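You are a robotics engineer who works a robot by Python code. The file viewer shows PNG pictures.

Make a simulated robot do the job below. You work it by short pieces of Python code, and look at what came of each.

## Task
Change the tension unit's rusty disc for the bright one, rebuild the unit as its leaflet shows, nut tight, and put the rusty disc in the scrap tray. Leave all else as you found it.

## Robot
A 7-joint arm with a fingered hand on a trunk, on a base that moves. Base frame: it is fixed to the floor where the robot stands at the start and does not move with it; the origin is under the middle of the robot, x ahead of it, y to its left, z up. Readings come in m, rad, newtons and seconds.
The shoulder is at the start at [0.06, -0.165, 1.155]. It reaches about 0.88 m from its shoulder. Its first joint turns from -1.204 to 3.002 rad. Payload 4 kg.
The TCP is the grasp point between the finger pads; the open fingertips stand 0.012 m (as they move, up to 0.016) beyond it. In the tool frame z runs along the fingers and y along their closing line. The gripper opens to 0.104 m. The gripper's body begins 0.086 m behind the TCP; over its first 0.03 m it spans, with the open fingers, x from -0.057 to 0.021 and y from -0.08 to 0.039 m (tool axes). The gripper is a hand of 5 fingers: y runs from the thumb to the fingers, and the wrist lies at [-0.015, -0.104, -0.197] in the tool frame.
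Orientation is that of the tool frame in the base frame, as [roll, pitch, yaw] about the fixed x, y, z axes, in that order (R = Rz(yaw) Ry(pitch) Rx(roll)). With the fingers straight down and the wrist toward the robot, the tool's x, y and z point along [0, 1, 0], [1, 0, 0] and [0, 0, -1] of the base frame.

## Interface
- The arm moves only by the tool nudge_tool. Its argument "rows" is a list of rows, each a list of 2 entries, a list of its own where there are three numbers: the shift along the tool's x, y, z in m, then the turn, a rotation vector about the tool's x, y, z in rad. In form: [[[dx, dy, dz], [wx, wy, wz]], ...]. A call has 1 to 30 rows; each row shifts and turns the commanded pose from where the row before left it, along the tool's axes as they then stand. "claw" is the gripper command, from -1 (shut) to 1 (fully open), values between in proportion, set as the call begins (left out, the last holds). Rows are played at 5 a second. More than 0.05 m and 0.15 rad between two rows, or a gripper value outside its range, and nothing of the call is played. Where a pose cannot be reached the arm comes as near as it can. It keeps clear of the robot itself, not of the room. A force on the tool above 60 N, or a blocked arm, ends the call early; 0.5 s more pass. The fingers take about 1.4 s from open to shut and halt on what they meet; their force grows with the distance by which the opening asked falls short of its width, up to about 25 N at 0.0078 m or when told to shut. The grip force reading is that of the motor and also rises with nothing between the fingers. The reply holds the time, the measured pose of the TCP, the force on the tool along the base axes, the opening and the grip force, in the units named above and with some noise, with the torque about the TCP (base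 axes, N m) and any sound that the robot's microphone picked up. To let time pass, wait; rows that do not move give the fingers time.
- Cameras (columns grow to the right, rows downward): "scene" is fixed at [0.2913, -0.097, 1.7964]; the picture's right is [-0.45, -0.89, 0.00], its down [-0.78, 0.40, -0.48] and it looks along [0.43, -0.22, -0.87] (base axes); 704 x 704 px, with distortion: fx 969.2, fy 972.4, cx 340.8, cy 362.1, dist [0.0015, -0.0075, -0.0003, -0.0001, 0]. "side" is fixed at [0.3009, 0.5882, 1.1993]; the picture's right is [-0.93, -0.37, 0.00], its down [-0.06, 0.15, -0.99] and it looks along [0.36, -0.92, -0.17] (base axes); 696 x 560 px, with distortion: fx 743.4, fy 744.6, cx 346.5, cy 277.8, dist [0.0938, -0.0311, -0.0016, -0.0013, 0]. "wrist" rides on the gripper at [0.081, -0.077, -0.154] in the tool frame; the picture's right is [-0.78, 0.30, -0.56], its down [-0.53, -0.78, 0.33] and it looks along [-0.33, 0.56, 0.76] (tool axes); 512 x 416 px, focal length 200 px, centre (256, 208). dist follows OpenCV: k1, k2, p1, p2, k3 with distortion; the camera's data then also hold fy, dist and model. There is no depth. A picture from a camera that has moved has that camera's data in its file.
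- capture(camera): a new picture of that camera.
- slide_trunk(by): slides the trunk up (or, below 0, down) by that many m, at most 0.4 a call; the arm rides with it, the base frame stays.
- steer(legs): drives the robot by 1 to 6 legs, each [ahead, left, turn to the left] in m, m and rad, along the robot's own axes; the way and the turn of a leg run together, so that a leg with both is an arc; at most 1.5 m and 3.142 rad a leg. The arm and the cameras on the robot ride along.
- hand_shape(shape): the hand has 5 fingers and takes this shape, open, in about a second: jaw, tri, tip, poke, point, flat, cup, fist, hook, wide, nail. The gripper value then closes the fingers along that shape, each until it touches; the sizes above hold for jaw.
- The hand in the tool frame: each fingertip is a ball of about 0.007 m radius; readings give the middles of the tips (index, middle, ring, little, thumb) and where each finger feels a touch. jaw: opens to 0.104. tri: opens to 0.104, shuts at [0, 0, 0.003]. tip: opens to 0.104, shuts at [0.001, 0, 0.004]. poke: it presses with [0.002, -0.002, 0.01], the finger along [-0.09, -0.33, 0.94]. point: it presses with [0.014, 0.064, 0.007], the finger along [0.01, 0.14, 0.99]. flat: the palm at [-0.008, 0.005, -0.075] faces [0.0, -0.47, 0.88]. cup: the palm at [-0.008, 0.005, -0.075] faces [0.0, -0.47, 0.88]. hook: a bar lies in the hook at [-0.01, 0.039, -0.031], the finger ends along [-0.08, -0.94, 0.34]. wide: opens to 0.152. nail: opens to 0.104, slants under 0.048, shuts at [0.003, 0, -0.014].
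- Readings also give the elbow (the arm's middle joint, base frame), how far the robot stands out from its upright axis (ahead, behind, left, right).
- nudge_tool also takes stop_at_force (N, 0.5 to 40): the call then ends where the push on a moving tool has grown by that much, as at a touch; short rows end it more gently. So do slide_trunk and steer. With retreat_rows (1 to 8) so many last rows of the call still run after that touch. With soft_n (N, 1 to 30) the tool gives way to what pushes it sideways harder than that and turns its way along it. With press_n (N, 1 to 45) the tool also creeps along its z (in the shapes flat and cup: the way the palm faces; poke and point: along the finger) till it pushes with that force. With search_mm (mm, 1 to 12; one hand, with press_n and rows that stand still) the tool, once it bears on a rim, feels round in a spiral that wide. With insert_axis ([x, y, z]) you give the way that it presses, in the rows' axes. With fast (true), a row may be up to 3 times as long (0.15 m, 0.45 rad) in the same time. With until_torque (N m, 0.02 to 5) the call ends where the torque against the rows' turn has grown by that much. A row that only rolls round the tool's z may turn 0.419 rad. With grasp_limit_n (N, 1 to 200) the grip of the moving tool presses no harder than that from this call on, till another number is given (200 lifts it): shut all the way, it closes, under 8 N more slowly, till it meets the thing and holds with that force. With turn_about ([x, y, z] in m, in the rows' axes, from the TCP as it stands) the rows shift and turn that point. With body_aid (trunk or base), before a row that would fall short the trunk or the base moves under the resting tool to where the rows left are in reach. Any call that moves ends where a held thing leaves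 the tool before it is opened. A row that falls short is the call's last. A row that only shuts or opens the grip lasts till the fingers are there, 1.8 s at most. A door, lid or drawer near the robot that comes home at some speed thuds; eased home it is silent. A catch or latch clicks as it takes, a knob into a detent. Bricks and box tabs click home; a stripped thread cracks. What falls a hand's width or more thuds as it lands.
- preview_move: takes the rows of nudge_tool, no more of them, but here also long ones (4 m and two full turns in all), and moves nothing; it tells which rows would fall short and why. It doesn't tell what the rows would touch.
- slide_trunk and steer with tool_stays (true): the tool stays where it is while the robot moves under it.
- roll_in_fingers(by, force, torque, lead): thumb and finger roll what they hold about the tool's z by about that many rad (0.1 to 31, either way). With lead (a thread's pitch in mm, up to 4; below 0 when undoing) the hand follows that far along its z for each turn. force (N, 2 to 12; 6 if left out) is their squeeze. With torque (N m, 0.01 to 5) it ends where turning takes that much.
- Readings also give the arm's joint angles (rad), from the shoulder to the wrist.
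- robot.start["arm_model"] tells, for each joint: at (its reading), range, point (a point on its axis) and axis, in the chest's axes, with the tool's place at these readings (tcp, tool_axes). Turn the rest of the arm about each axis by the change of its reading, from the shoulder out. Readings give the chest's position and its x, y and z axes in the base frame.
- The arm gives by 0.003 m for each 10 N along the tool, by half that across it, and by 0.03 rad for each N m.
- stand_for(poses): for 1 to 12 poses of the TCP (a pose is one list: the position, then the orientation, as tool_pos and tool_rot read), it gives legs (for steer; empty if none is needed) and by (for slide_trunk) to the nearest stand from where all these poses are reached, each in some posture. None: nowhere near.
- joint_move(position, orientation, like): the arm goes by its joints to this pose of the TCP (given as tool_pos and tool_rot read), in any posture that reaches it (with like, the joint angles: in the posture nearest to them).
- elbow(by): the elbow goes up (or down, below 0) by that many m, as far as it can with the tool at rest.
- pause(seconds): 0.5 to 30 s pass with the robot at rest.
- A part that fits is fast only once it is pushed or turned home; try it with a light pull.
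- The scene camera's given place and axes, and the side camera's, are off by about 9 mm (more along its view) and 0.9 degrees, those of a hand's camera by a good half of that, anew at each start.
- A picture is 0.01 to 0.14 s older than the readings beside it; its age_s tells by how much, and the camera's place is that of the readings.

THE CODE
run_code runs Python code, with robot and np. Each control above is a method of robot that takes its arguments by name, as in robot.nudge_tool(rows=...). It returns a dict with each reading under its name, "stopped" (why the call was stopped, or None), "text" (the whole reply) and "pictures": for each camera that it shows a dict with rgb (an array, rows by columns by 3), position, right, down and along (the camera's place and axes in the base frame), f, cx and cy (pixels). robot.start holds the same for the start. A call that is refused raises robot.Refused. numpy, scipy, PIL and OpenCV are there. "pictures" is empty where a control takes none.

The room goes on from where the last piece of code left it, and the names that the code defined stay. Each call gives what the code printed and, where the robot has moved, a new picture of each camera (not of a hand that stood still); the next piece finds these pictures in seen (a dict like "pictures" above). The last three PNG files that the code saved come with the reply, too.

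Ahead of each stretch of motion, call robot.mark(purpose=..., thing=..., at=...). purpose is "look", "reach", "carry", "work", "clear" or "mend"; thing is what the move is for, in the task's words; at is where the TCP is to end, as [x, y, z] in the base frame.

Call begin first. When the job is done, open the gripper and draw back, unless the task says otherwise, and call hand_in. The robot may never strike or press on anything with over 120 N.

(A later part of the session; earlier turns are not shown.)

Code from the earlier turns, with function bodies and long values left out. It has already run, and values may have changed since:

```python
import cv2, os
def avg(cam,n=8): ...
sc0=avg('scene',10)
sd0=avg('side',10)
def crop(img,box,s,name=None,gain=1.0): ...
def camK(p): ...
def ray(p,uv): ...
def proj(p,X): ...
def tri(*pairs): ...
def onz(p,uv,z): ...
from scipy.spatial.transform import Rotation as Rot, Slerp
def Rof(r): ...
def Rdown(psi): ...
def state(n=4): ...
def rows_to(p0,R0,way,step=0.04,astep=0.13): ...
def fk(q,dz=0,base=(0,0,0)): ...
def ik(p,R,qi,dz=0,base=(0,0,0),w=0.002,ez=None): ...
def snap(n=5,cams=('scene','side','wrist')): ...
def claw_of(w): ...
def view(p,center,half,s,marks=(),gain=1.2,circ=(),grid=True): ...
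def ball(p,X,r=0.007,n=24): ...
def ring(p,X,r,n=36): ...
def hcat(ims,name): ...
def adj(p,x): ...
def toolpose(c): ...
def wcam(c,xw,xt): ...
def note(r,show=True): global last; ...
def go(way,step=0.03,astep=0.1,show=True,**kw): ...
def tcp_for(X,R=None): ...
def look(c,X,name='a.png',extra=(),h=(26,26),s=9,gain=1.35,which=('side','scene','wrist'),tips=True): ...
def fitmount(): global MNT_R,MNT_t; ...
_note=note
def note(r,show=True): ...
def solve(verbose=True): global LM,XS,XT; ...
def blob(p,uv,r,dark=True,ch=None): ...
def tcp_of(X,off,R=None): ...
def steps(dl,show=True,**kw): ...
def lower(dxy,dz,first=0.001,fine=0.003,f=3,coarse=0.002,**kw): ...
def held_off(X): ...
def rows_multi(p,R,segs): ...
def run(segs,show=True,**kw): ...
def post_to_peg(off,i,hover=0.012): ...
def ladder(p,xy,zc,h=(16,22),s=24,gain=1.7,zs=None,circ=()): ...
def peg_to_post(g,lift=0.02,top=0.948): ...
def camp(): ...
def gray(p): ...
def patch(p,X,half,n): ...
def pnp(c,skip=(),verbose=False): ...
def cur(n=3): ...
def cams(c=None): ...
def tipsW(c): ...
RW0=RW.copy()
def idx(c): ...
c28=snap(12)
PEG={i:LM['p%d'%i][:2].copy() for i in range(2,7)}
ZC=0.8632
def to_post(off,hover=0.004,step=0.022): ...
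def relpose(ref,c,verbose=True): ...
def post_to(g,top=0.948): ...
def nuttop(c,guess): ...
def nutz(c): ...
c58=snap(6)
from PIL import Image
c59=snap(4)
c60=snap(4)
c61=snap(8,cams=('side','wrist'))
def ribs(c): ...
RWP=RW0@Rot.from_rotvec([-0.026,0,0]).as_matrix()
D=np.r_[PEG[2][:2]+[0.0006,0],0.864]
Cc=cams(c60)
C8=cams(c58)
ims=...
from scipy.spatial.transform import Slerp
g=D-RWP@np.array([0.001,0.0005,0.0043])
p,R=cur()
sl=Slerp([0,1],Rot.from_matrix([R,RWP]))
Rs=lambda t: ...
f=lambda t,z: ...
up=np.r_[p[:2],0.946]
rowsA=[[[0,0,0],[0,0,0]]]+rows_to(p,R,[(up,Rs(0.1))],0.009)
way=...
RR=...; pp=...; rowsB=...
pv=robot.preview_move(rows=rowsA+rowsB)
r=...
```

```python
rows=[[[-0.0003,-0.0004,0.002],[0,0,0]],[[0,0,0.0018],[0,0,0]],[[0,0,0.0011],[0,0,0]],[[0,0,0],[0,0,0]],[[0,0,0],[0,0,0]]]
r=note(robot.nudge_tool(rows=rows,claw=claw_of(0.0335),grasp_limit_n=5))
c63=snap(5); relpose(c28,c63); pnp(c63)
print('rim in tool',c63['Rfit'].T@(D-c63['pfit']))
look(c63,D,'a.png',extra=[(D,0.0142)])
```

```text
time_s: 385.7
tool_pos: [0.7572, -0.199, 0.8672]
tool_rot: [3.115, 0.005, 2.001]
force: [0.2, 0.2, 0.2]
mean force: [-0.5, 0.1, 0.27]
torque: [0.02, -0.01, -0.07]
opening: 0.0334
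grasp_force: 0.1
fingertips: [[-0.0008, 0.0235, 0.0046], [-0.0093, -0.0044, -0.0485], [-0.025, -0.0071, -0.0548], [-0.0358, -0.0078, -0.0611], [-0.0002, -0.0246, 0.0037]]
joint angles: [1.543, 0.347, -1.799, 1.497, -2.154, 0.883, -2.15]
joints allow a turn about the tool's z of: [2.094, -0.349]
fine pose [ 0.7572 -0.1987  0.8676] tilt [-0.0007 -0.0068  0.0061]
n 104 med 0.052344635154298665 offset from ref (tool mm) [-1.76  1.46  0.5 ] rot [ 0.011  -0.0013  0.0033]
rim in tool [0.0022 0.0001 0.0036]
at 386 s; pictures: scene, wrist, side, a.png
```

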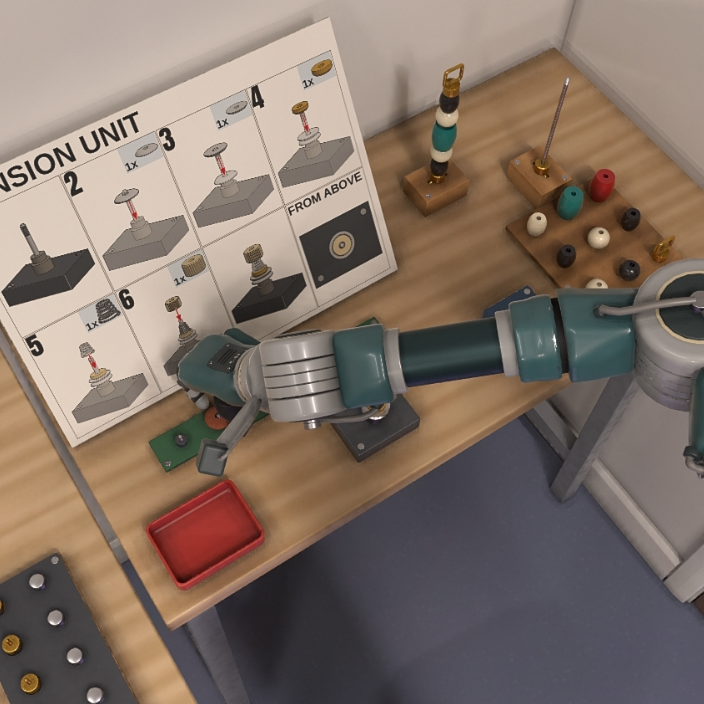

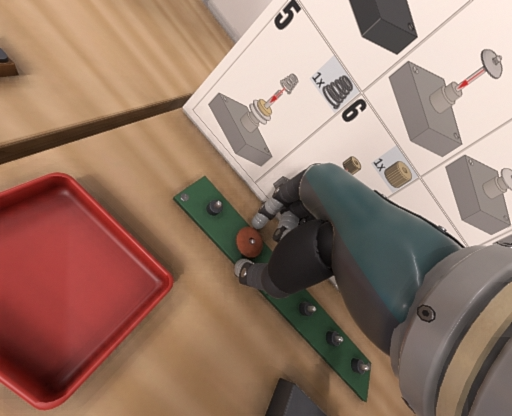

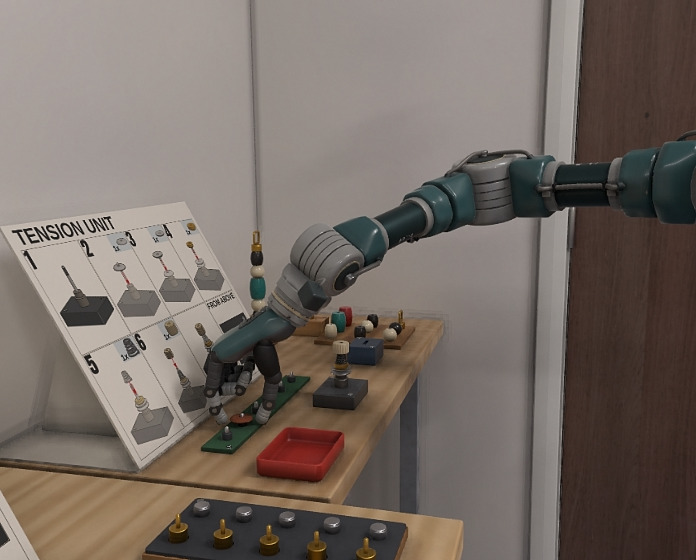

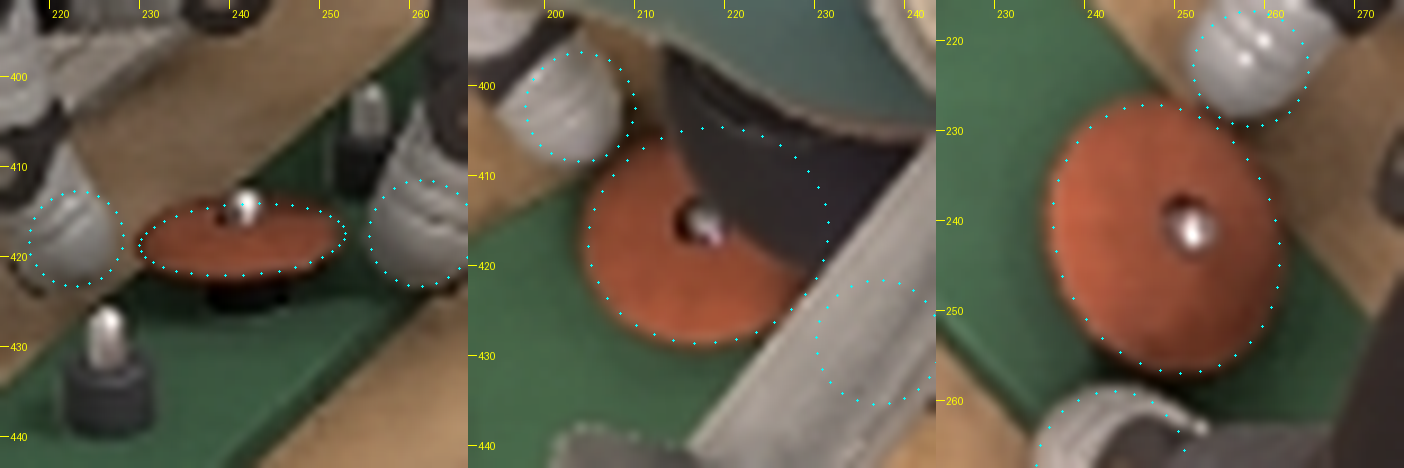

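```python
Cc=cams(c63)
def redmask(p,uv):
    a=p['rgb'].astype(float); m=((a[...,0]>1.75*a[...,1])&(a[...,0]>1.75*a[...,2])&(a[...,0]>60)).astype(np.uint8)
    m=cv2.morphologyEx(m,cv2.MORPH_CLOSE,np.ones((5,5),np.uint8))
    n,l=cv2.connectedComponents(m); return (l==l[uv[1],uv[0]]).astype(np.uint8)
m=redmask(Cc['scene'],(205,535)); cn=max(cv2.findContours(m,cv2.RETR_EXTERNAL,cv2.CHAIN_APPROX_NONE)[0],key=len)[:,0]
P=np.array([onz(Cc['scene'],uv.astype(float),0.868) for uv in cn])
rect=cv2.minAreaRect((P[:,:2]*1000).astype(np.float32)); print(rect)
TR=np.array(rect[0])/1000; bx=cv2.boxPoints(rect)/1000
ims=[]
for k,h,s in (('side',(55,40),5),('scene',(70,66),3),('wrist',(130,130),1.5)):
    p=Cc[k]; pts=np.array([np.r_[bx[i]*(1-t)+bx[(i+1)%4]*t,0.868] for i in range(4) for t in np.linspace(0,1,12)])
    ims.append(view(p,proj(p,np.r_[TR,0.86]),h,int(np.ceil(s)),circ=[proj(p,pts),ring(p,np.r_[TR,0.853],0.0142)],gain=1.2))
hcat(ims,'a.png')
p,R=cur()
tg=np.r_[TR,0.8675]
f=lambda t,z:np.r_[p[:2]*(1-t)+tg[:2]*t,z]
segs=[(p+[0,0,0.014],0.007),(f(0.2,0.899),0.022),(f(0.75,0.900),0.028),(f(0.97,0.884),0.02),(tg+[0,0,0.004],0.007)]
print(robot.preview_move(rows=rows_multi(p,R,segs))['text'])
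```

```text
((641.6887817382812, -134.19485473632812), (80.84770202636719, 101.33565521240234), 6.573775768280029)
every row is in reach
fingertips at the last pose, as now bent (base frame): [[0.663, -0.124, 0.869], [0.64, -0.145, 0.92], [0.644, -0.161, 0.927], [0.648, -0.171, 0.934], [0.619, -0.145, 0.869]]
at 386 s; pictures: scene, wrist, side, a.png
```

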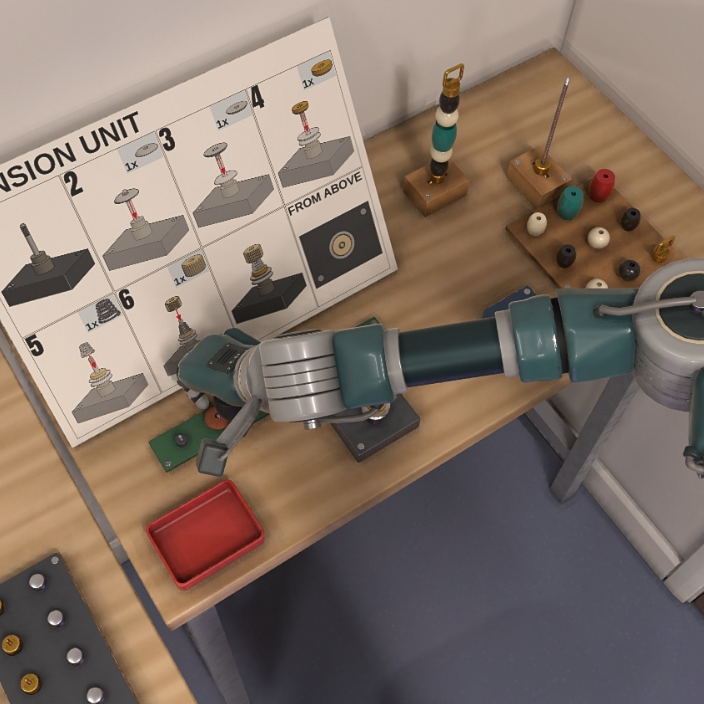

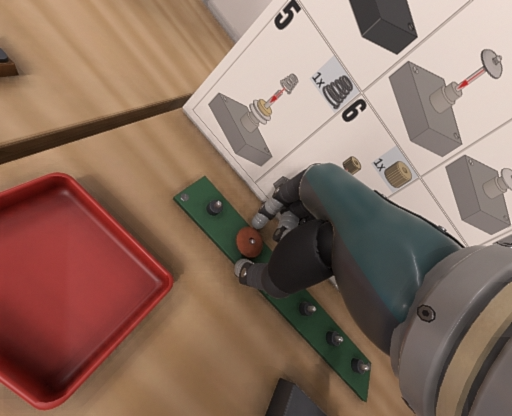

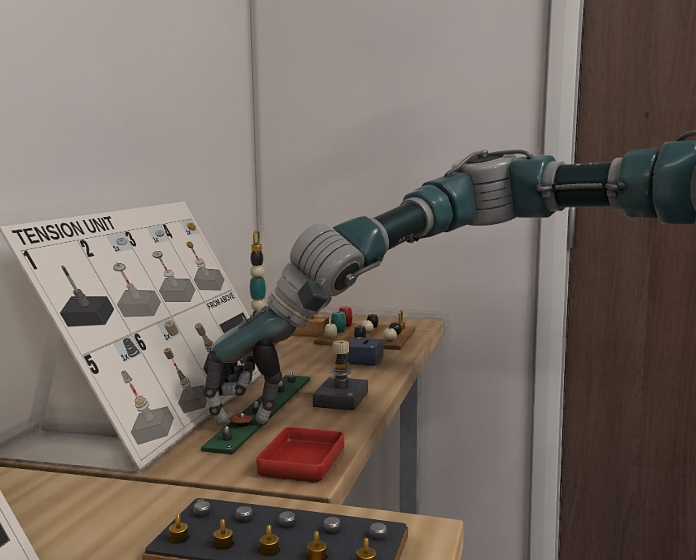

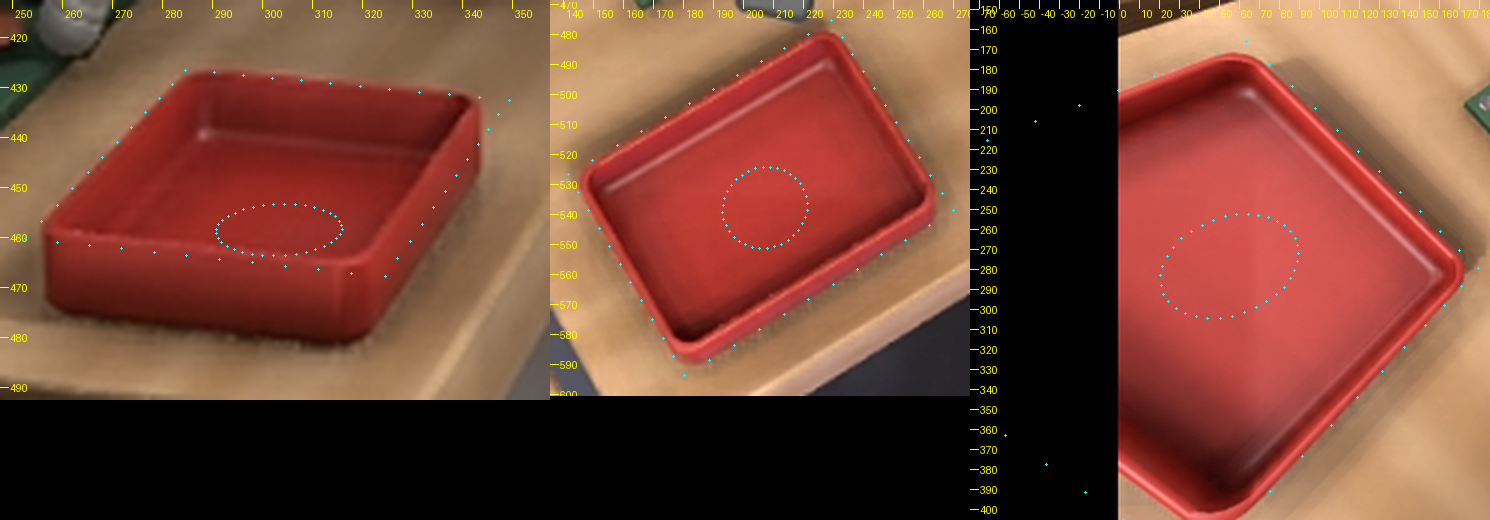

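```python
TR=np.array([0.6442,-0.1338]); tg=np.r_[TR,0.8665]
def carry_rows(psi,end=0.004):
    p,R=cur(); R1=Rdown(psi)@Rot.from_rotvec([-0.026,0,0]).as_matrix()
    sl=Slerp([0,1],Rot.from_matrix([R,R1])); Rs=lambda t:sl(t).as_matrix()
    f=lambda t,z:np.r_[p[:2]*(1-t)+tg[:2]*t,z]
    way=[(p+[0,0,0.014],Rs(0),0.007),(f(0.2,0.898),Rs(0.2),0.022),(f(0.78,0.899),Rs(0.85),0.028),(f(0.98,0.884),Rs(1),0.02),(tg+[0,0,end],Rs(1),0.007)]
    rows=[];pp,RR=p,R
    for q,Rq,st in way:
        rows+=rows_to(pp,RR,[(q,Rq)],st); pp,RR=q,Rq
    return rows,R1
for psi in (45,52,60):
    rows,R1=carry_rows(psi); print(psi,len(rows),robot.preview_move(rows=rows)['text'])
```

```text
45 12 every row is in reach
fingertips at the last pose, as now bent (base frame): [[0.66, -0.116, 0.868], [0.646, -0.144, 0.919], [0.655, -0.157, 0.926], [0.662, -0.166, 0.933], [0.626, -0.151, 0.868]]
52 12 every row is in reach
fingertips at the last pose, as now bent (base frame): [[0.658, -0.115, 0.868], [0.647, -0.144, 0.919], [0.658, -0.156, 0.926], [0.666, -0.164, 0.933], [0.628, -0.153, 0.868]]
60 13 every row is in reach
fingertips at the last pose, as now bent (base frame): [[0.656, -0.113, 0.868], [0.649, -0.143, 0.919], [0.661, -0.154, 0.926], [0.67, -0.16, 0.933], [0.631, -0.155, 0.868]]
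at 386 s; pictures: scene, wrist, side
```

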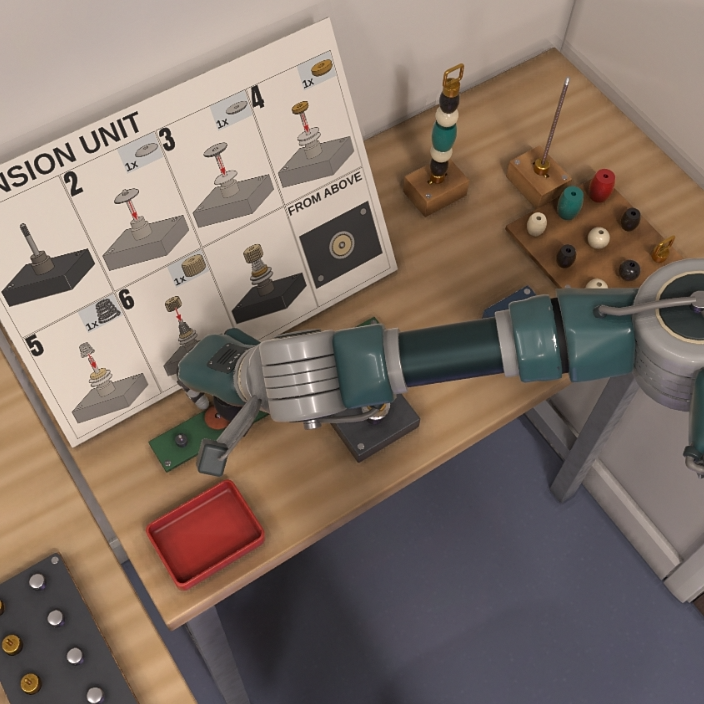

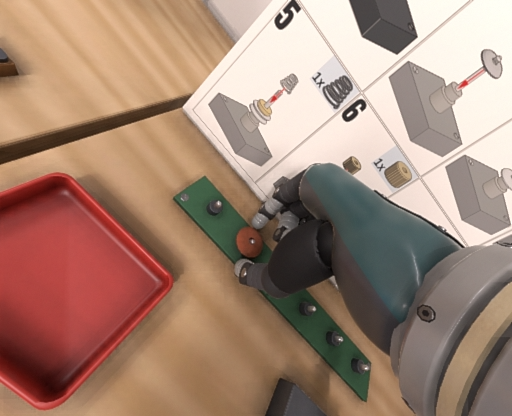

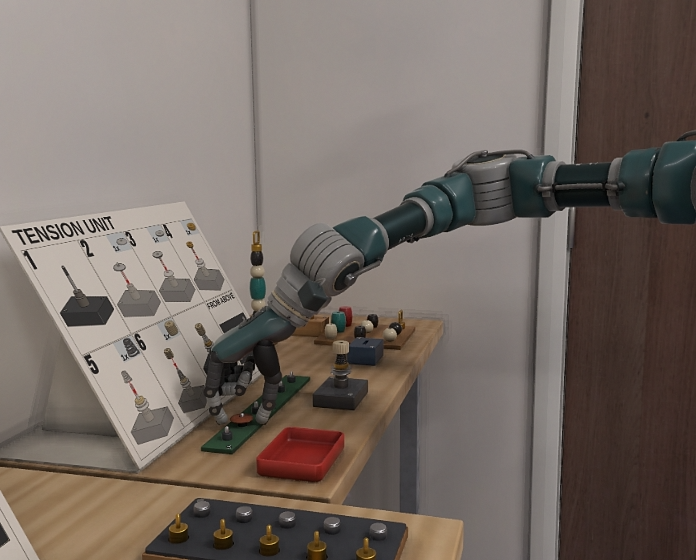

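```python
r=note(robot.nudge_tool(rows=[[[0.001,0,0],[0,0,0]],[[0,0,0],[0,0,0]],[[0,0,0],[0,0,0]],[[0,0,0],[0,0,0]]],claw=-1,grasp_limit_n=5))
c64=snap(3); pnp(c64)
print('rim in tool',c64['Rfit'].T@(D-c64['pfit']))
look(c64,D,'a.png',extra=[(D,0.0142)])
```

```text
time_s: 387.2
tool_pos: [0.7565, -0.1978, 0.8688]
tool_rot: [3.115, 0.005, 2.001]
force: [0.0, 0.2, 0.4]
mean force: [-0.38, -0.33, 1.02]
torque: [0.02, 0.01, 0.0]
opening: 0.0224
grasp_force: 5.0
fingertips: [[-0.0002, 0.0182, 0.0041], [-0.0087, -0.0044, -0.0538], [-0.0254, -0.0075, -0.062], [-0.036, -0.0078, -0.0669], [0.0004, -0.0216, 0.0023]]
touch: [[0.0002, 0.0124, 0.004], -, -, -, [0.0001, -0.0154, 0.0043]]
joint angles: [1.543, 0.344, -1.799, 1.497, -2.154, 0.885, -2.147]
joints allow a turn about the tool's z of: [2.094, -0.349]
fine pose [ 0.7564 -0.1973  0.8677] tilt [ 0.0012 -0.0055  0.0057]
rim in tool [0.0006 0.0003 0.0037]
at 387 s; pictures: scene, wrist, side, a.png
```

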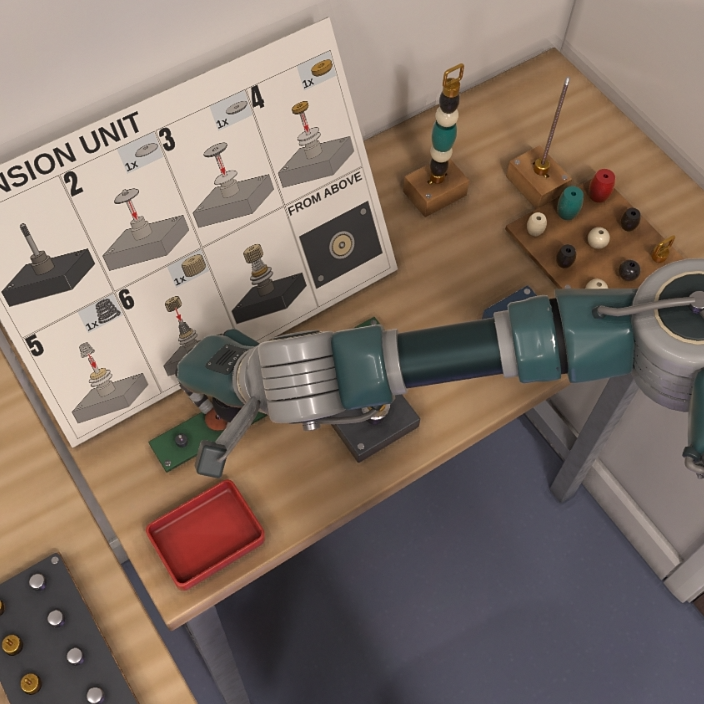

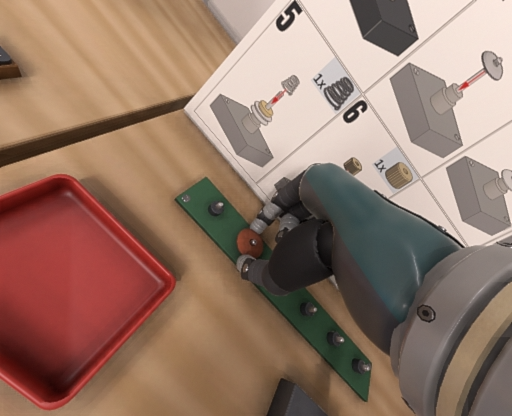

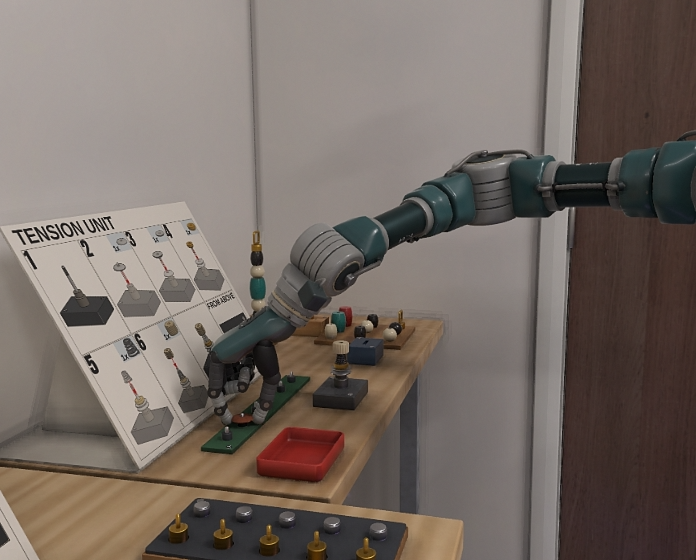

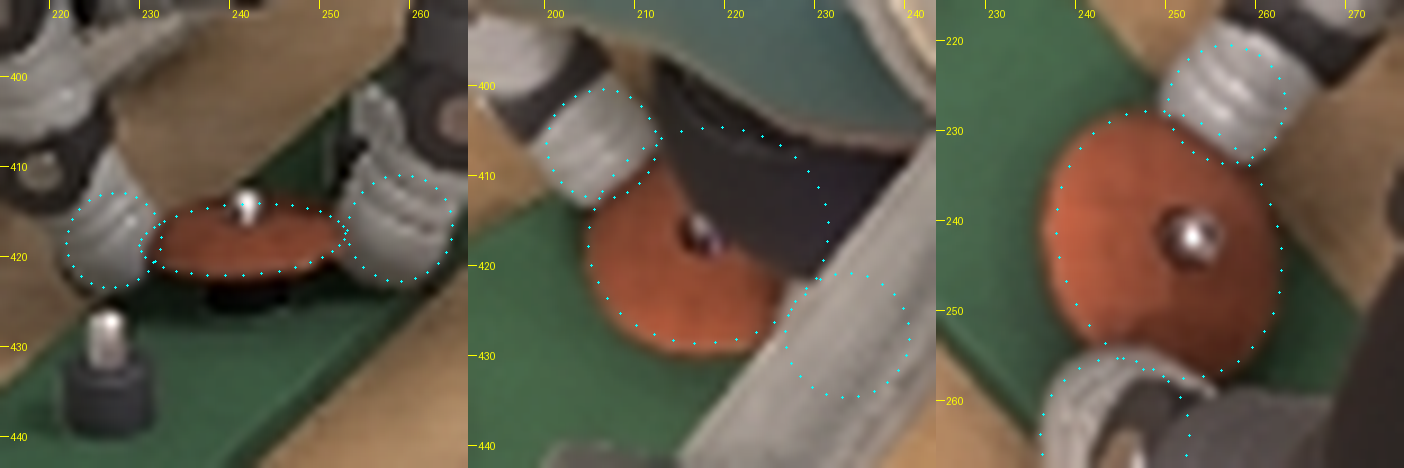

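```python
robot.mark(purpose='carry',thing='the rusty disc',at=[float(TR[0]),float(TR[1]),0.865])
rows,R1=carry_rows(50,end=0.003)
RW=R1
r=note(robot.nudge_tool(rows=rows))
c65=snap(3); pnp(c65,verbose=True)
X=c65['pfit']+c65['Rfit']@np.array([0.001,-0.001,0.004])
look(c65,X,'a.png',extra=[(X,0.0142)],h=(48,48),s=5)
```

```text
time_s: 390.2
tool_pos: [0.6443, -0.1343, 0.8692]
tool_rot: [3.115, 0.001, 2.446]
force: [-0.5, 0.1, 0.5]
torque: [0.0, 0.03, 0.02]
opening: 0.0213
grasp_force: 5.2
fingertips: [[0.0003, 0.0173, 0.004], [-0.0077, -0.0023, -0.057], [-0.025, -0.0048, -0.064], [-0.0374, -0.0064, -0.0688], [-0.0014, -0.0213, 0.0026]]
touch: [[0.0001, 0.0124, 0.0037], -, -, -, [-0.0001, -0.0157, 0.0023]]
joint angles: [1.543, 0.344, -1.813, 1.754, -2.126, 0.789, -2.344]
joints allow a turn about the tool's z of: [5.76, -0.349]
fine pose [ 0.6443 -0.1341  0.8694] tilt [-0.0014 -0.0008 -0.0033]
numpy/_core/fromnumeric.py:3860: RuntimeWarning: Mean of empty slice.
  return _methods._mean(a, axis=axis, dtype=dtype,
numpy/_core/_methods.py:144: RuntimeWarning: invalid value encountered in scalar divide
  ret = ret.dtype.type(ret / rcount)
29 [] rms nan
at 390 s; pictures: scene, wrist, side, a.png
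```

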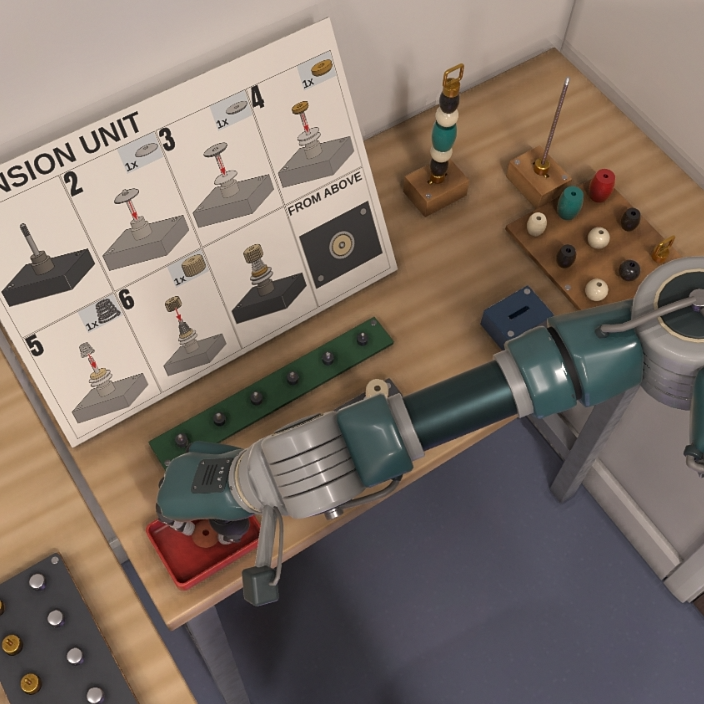

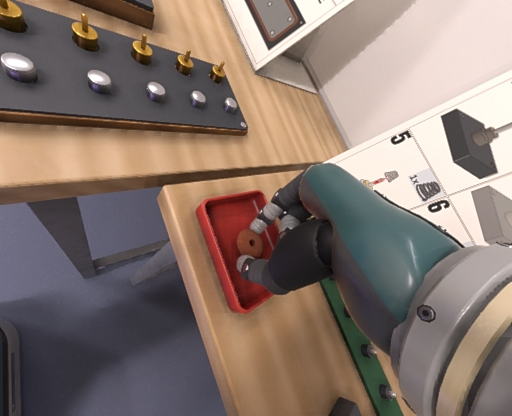

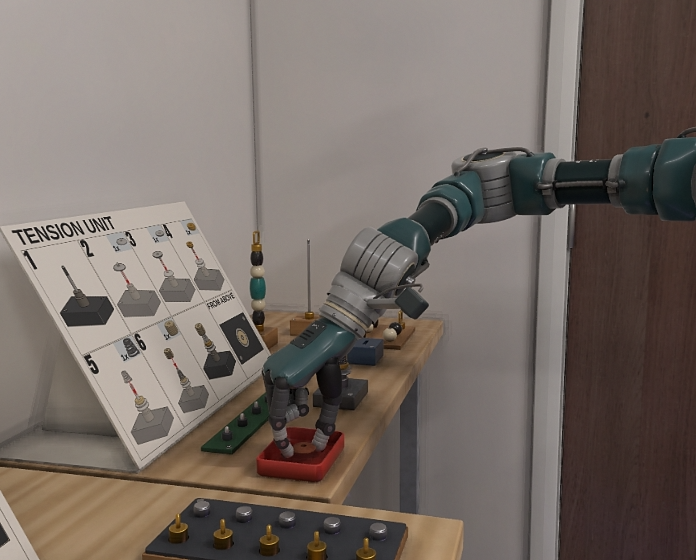

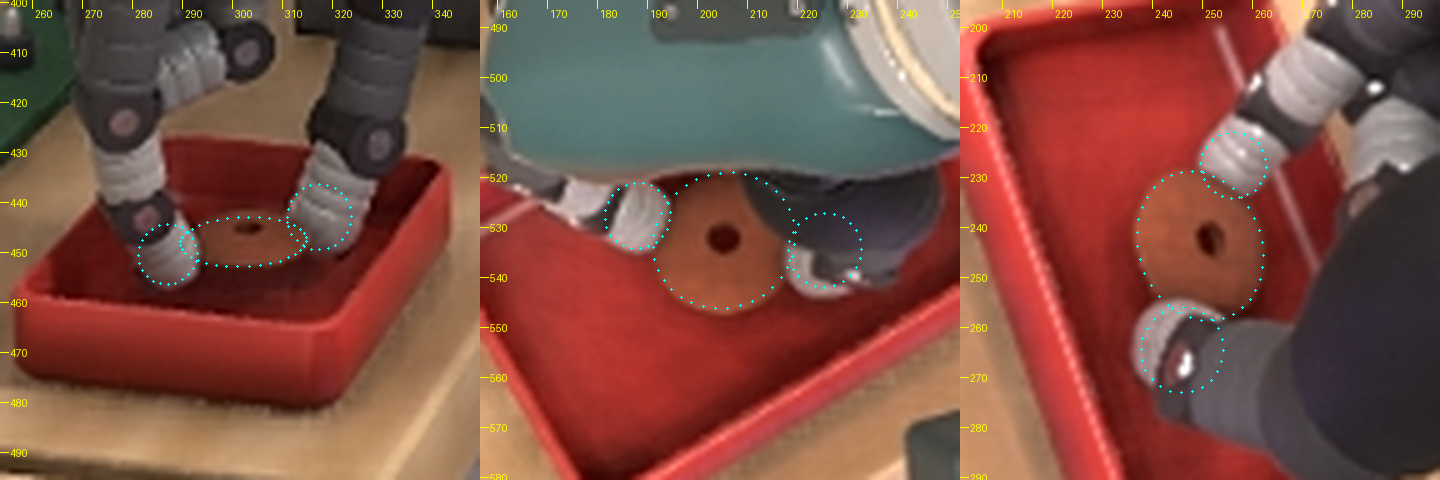

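```python
R=Rof(last['tool_rot']); dn=lambda d:[(R.T@np.array([0,0,-d])).tolist(),[0,0,0]]
r=robot.nudge_tool(rows=[dn(0.002),dn(0.0015),dn(0.001),dn(0.0005)],stop_at_force=2.5); print(r['stopped'],r['tool_pos'],r['force'],r['opening'])
robot.mark(purpose='clear',thing='the rusty disc',at=[0.6443,-0.1341,0.905])
r=robot.nudge_tool(rows=[[[0,0,0],[0,0,0]],[[0,0,0],[0,0,0]],dn(-0.008),dn(-0.014),dn(-0.018)],claw=claw_of(0.036))
note(r)
c66=snap(3)
X=np.r_[TR,0.86]
look(c66,X,'a.png',h=(60,60),s=4,tips=False)
```

```text
stopped in row 4: the force on the tool changed by as much as was asked; the commanded pose now lies on the row's line, as far along as the tool got [0.6448, -0.1341, 0.8669] [-0.4, 0.4, 1.8] 0.0213
time_s: 393.9
tool_pos: [0.6436, -0.1346, 0.9076]
tool_rot: [3.115, 0.001, 2.446]
force: [1.0, -0.4, -0.4]
torque: [0.01, -0.01, -0.05]
opening: 0.0353
grasp_force: 0.1
fingertips: [[0.0006, 0.0253, 0.0043], [-0.0087, -0.004, -0.0461], [-0.0251, -0.0067, -0.0546], [-0.0363, -0.0076, -0.0623], [-0.0007, -0.0261, 0.0029]]
joint angles: [1.609, 0.353, -1.778, 1.78, -2.039, 0.831, -2.372]
joints allow a turn about the tool's z of: [6.109, -0.349]
fine pose [ 0.6461 -0.1326  0.9078] tilt [-0.0021 -0.0011 -0.0029]
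at 394 s; pictures: scene, wrist, side, a.png
```

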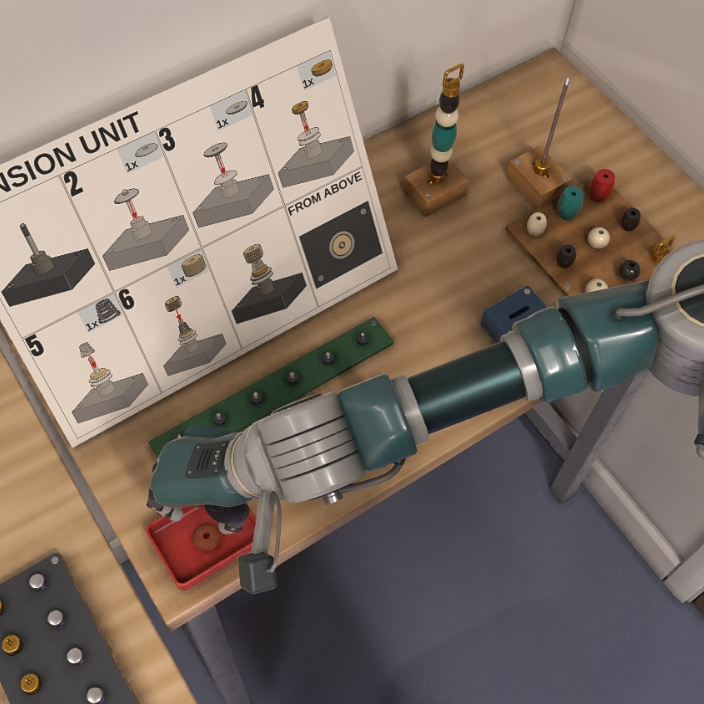

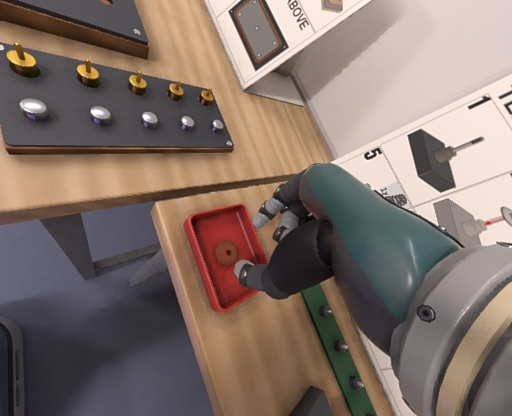

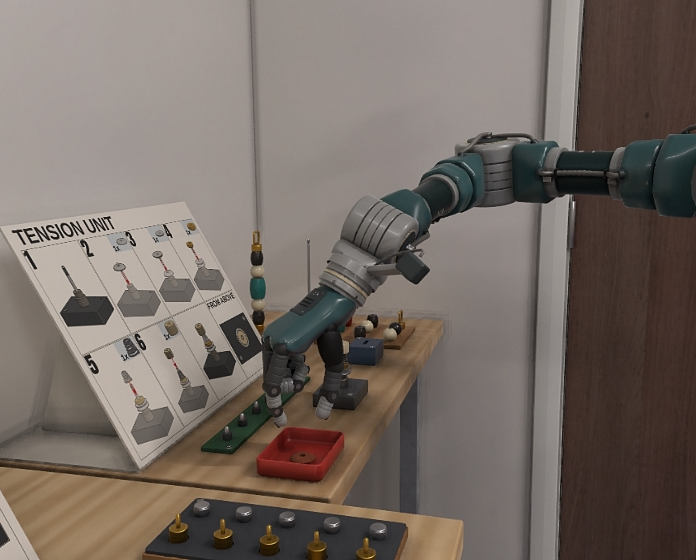

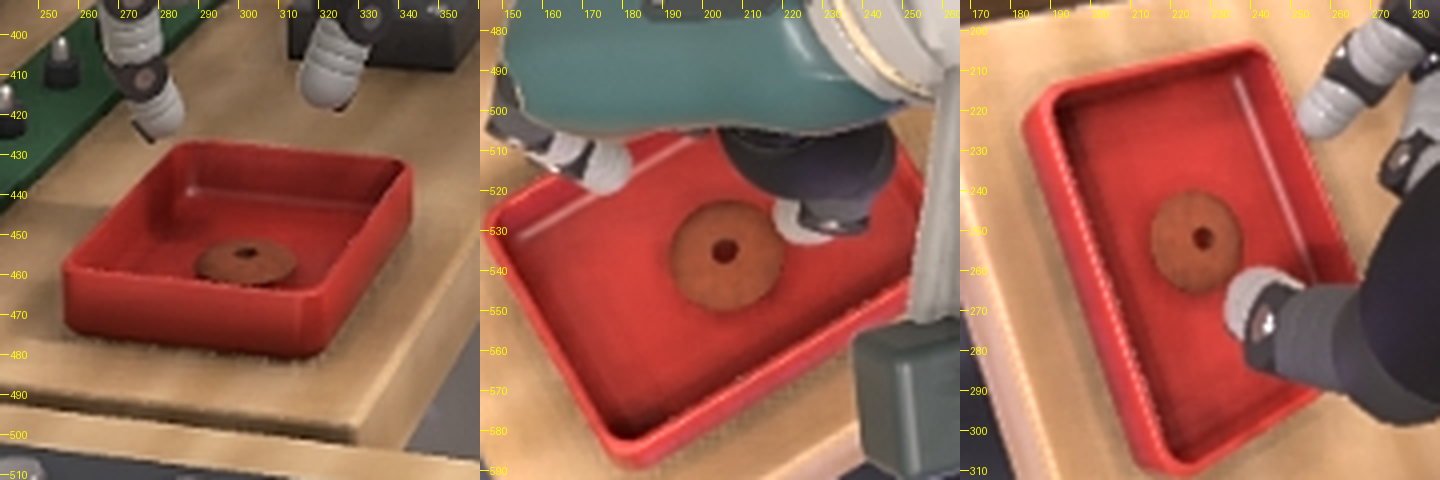

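```python
p=np.array(last['tool_pos']); R=Rof(last['tool_rot'])
R2=Rdown(25); sl=Slerp([0,1],Rot.from_matrix([R,R2]))
end=np.array([0.525,-0.17,1.02])
rows=rows_to(p,R,[(p+[-0.02,-0.006,0.05],sl(0.25).as_matrix()),(end,R2)],0.03)
pv=robot.preview_move(rows=rows); print(pv['text'])
if 'every row is in reach' in pv['text']:
    robot.mark(purpose='clear',thing='the scrap tray',at=end.tolist())
    r=robot.nudge_tool(rows=rows,claw=1); _note(r,True)
    c67=snap(8)
    print(nutz(c67))
    ims=[view(p_,(339.5,368),(26,44),8,circ=[],gain=1.4) for p_ in (sd0,c67['side'])]+[view(p_,(374,415),(50,50),5,circ=[],gain=1.3) for p_ in (sc0,c67['scene'])]
    hcat(ims,'a.png')
    d1=np.abs(sc0['rgb'].astype(float)-c67['scene']['rgb']).max(2); d2=np.abs(sd0['rgb'].astype(float)-c67['side']['rgb']).max(2)
    Image.fromarray(np.hstack([sc0['rgb'],np.repeat(np.clip(d1*4,0,255).astype(np.uint8)[...,None],3,2)])).save('b.png')
    Image.fromarray(np.hstack([sd0['rgb'],np.repeat(np.clip(d2*4,0,255).astype(np.uint8)[...,None],3,2)])).save('c.png')
```

```text
every row is in reach
fingertips at the last pose, as now bent (base frame): [[0.548, -0.16, 1.015], [0.526, -0.18, 1.066], [0.53, -0.196, 1.074], [0.534, -0.207, 1.081], [0.502, -0.181, 1.016]]
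time_s: 395.8
tool_pos: [0.5262, -0.1693, 1.0188]
tool_rot: [3.135, -0.001, 2.008]
force: [-0.9, -0.1, 0.4]
torque: [0.03, 0.09, -0.02]
opening: 0.099
grasp_force: 0.0
fingertips: [[0.0005, 0.0575, 0.0019], [-0.0087, -0.004, -0.0461], [-0.0251, -0.0067, -0.0546], [-0.0363, -0.0076, -0.0623], [-0.0007, -0.0594, 0.0015]]
joint angles: [1.854, 0.37, -1.613, 2.232, -1.981, 1.382, -1.63]
joints allow a turn about the tool's z of: [5.934, -0.873]
(array([376.9003, 387.9564]), array([ 0.6814, -0.3454,  0.9325]), np.float64(353.3925635633722))
at 396 s; pictures: scene, wrist, side, a.png, b.png, c.png
```

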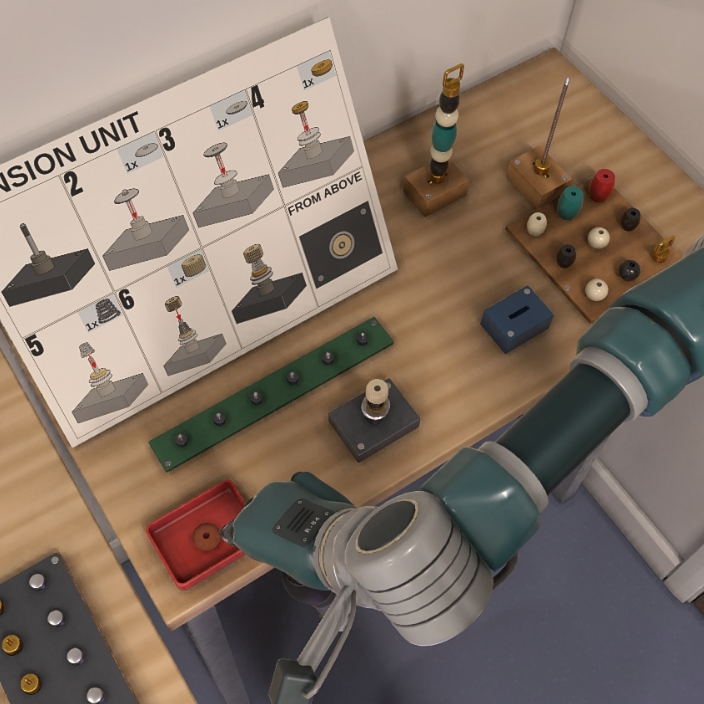

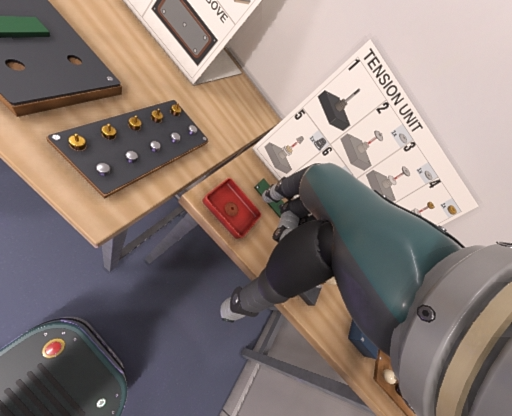

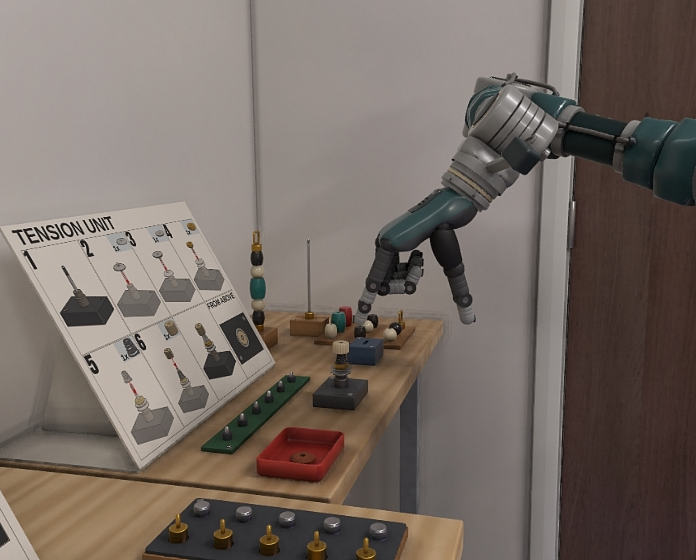

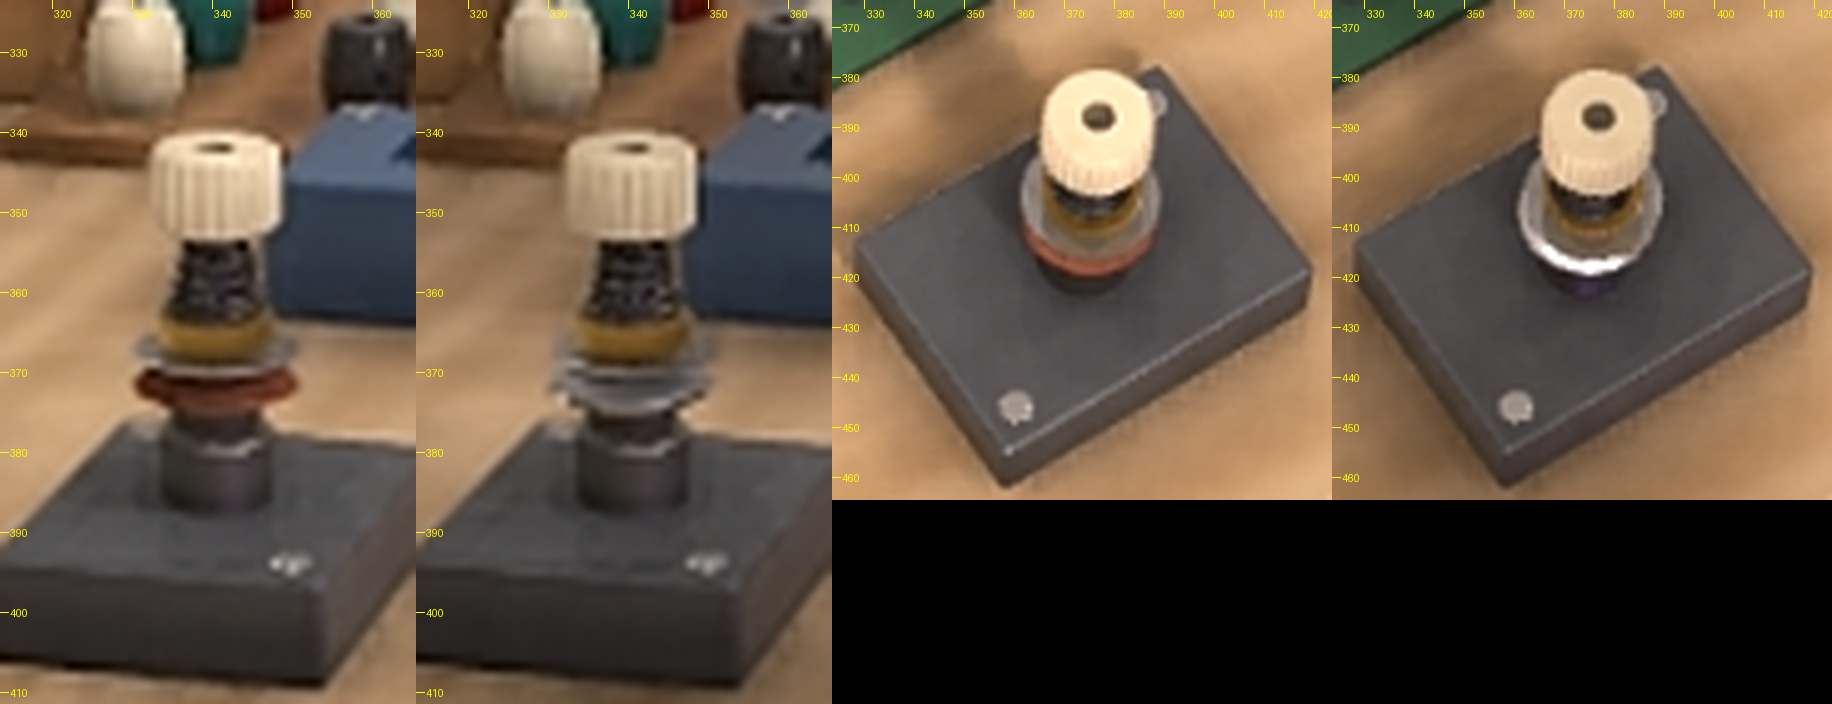

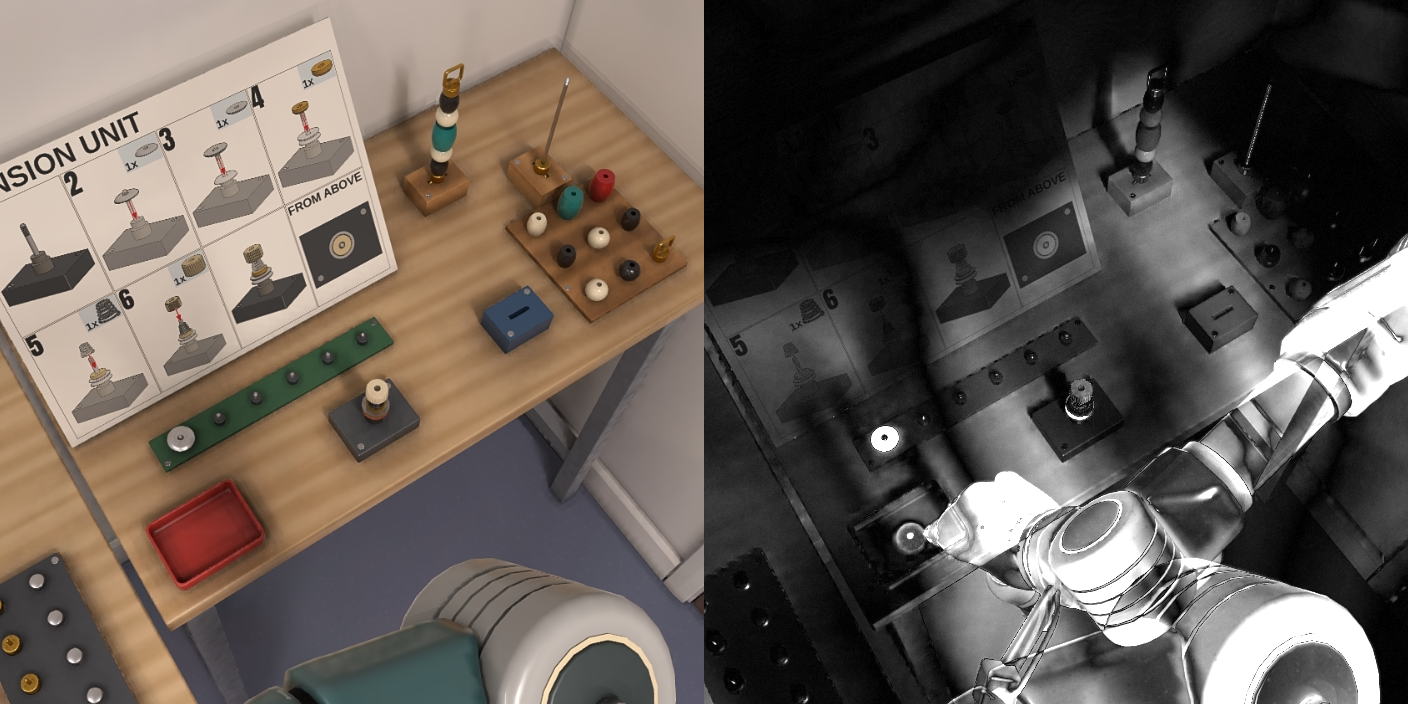

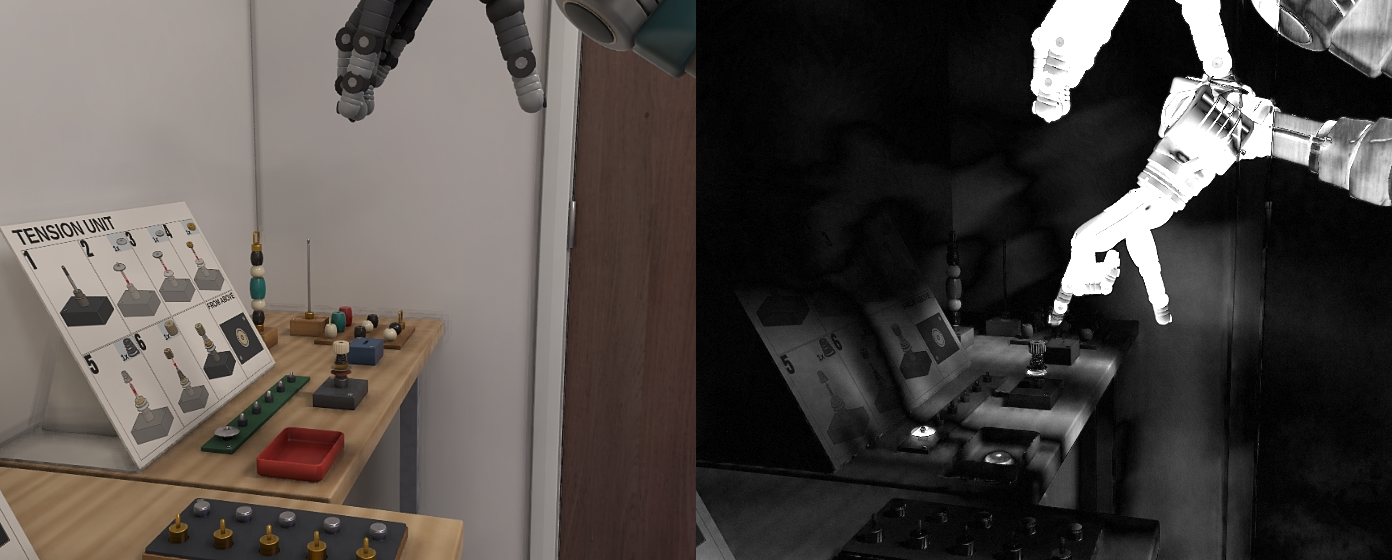

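```python
s=c67['scene']
ims=[view(s,uv,(30,42),6,circ=[],gain=1.0) for uv in ((133,195),(222,155),(305,112),(93,365),(257,268))]
hcat(ims,'a.png')
ims=[view(s,uv,(20,16),10,circ=[],gain=1.0) for uv in ((146,150),(236,108),(321,67),(107,310))]
hcat(ims,'b.png')
```

```text
at 396 s; pictures: a.png, b.png
```

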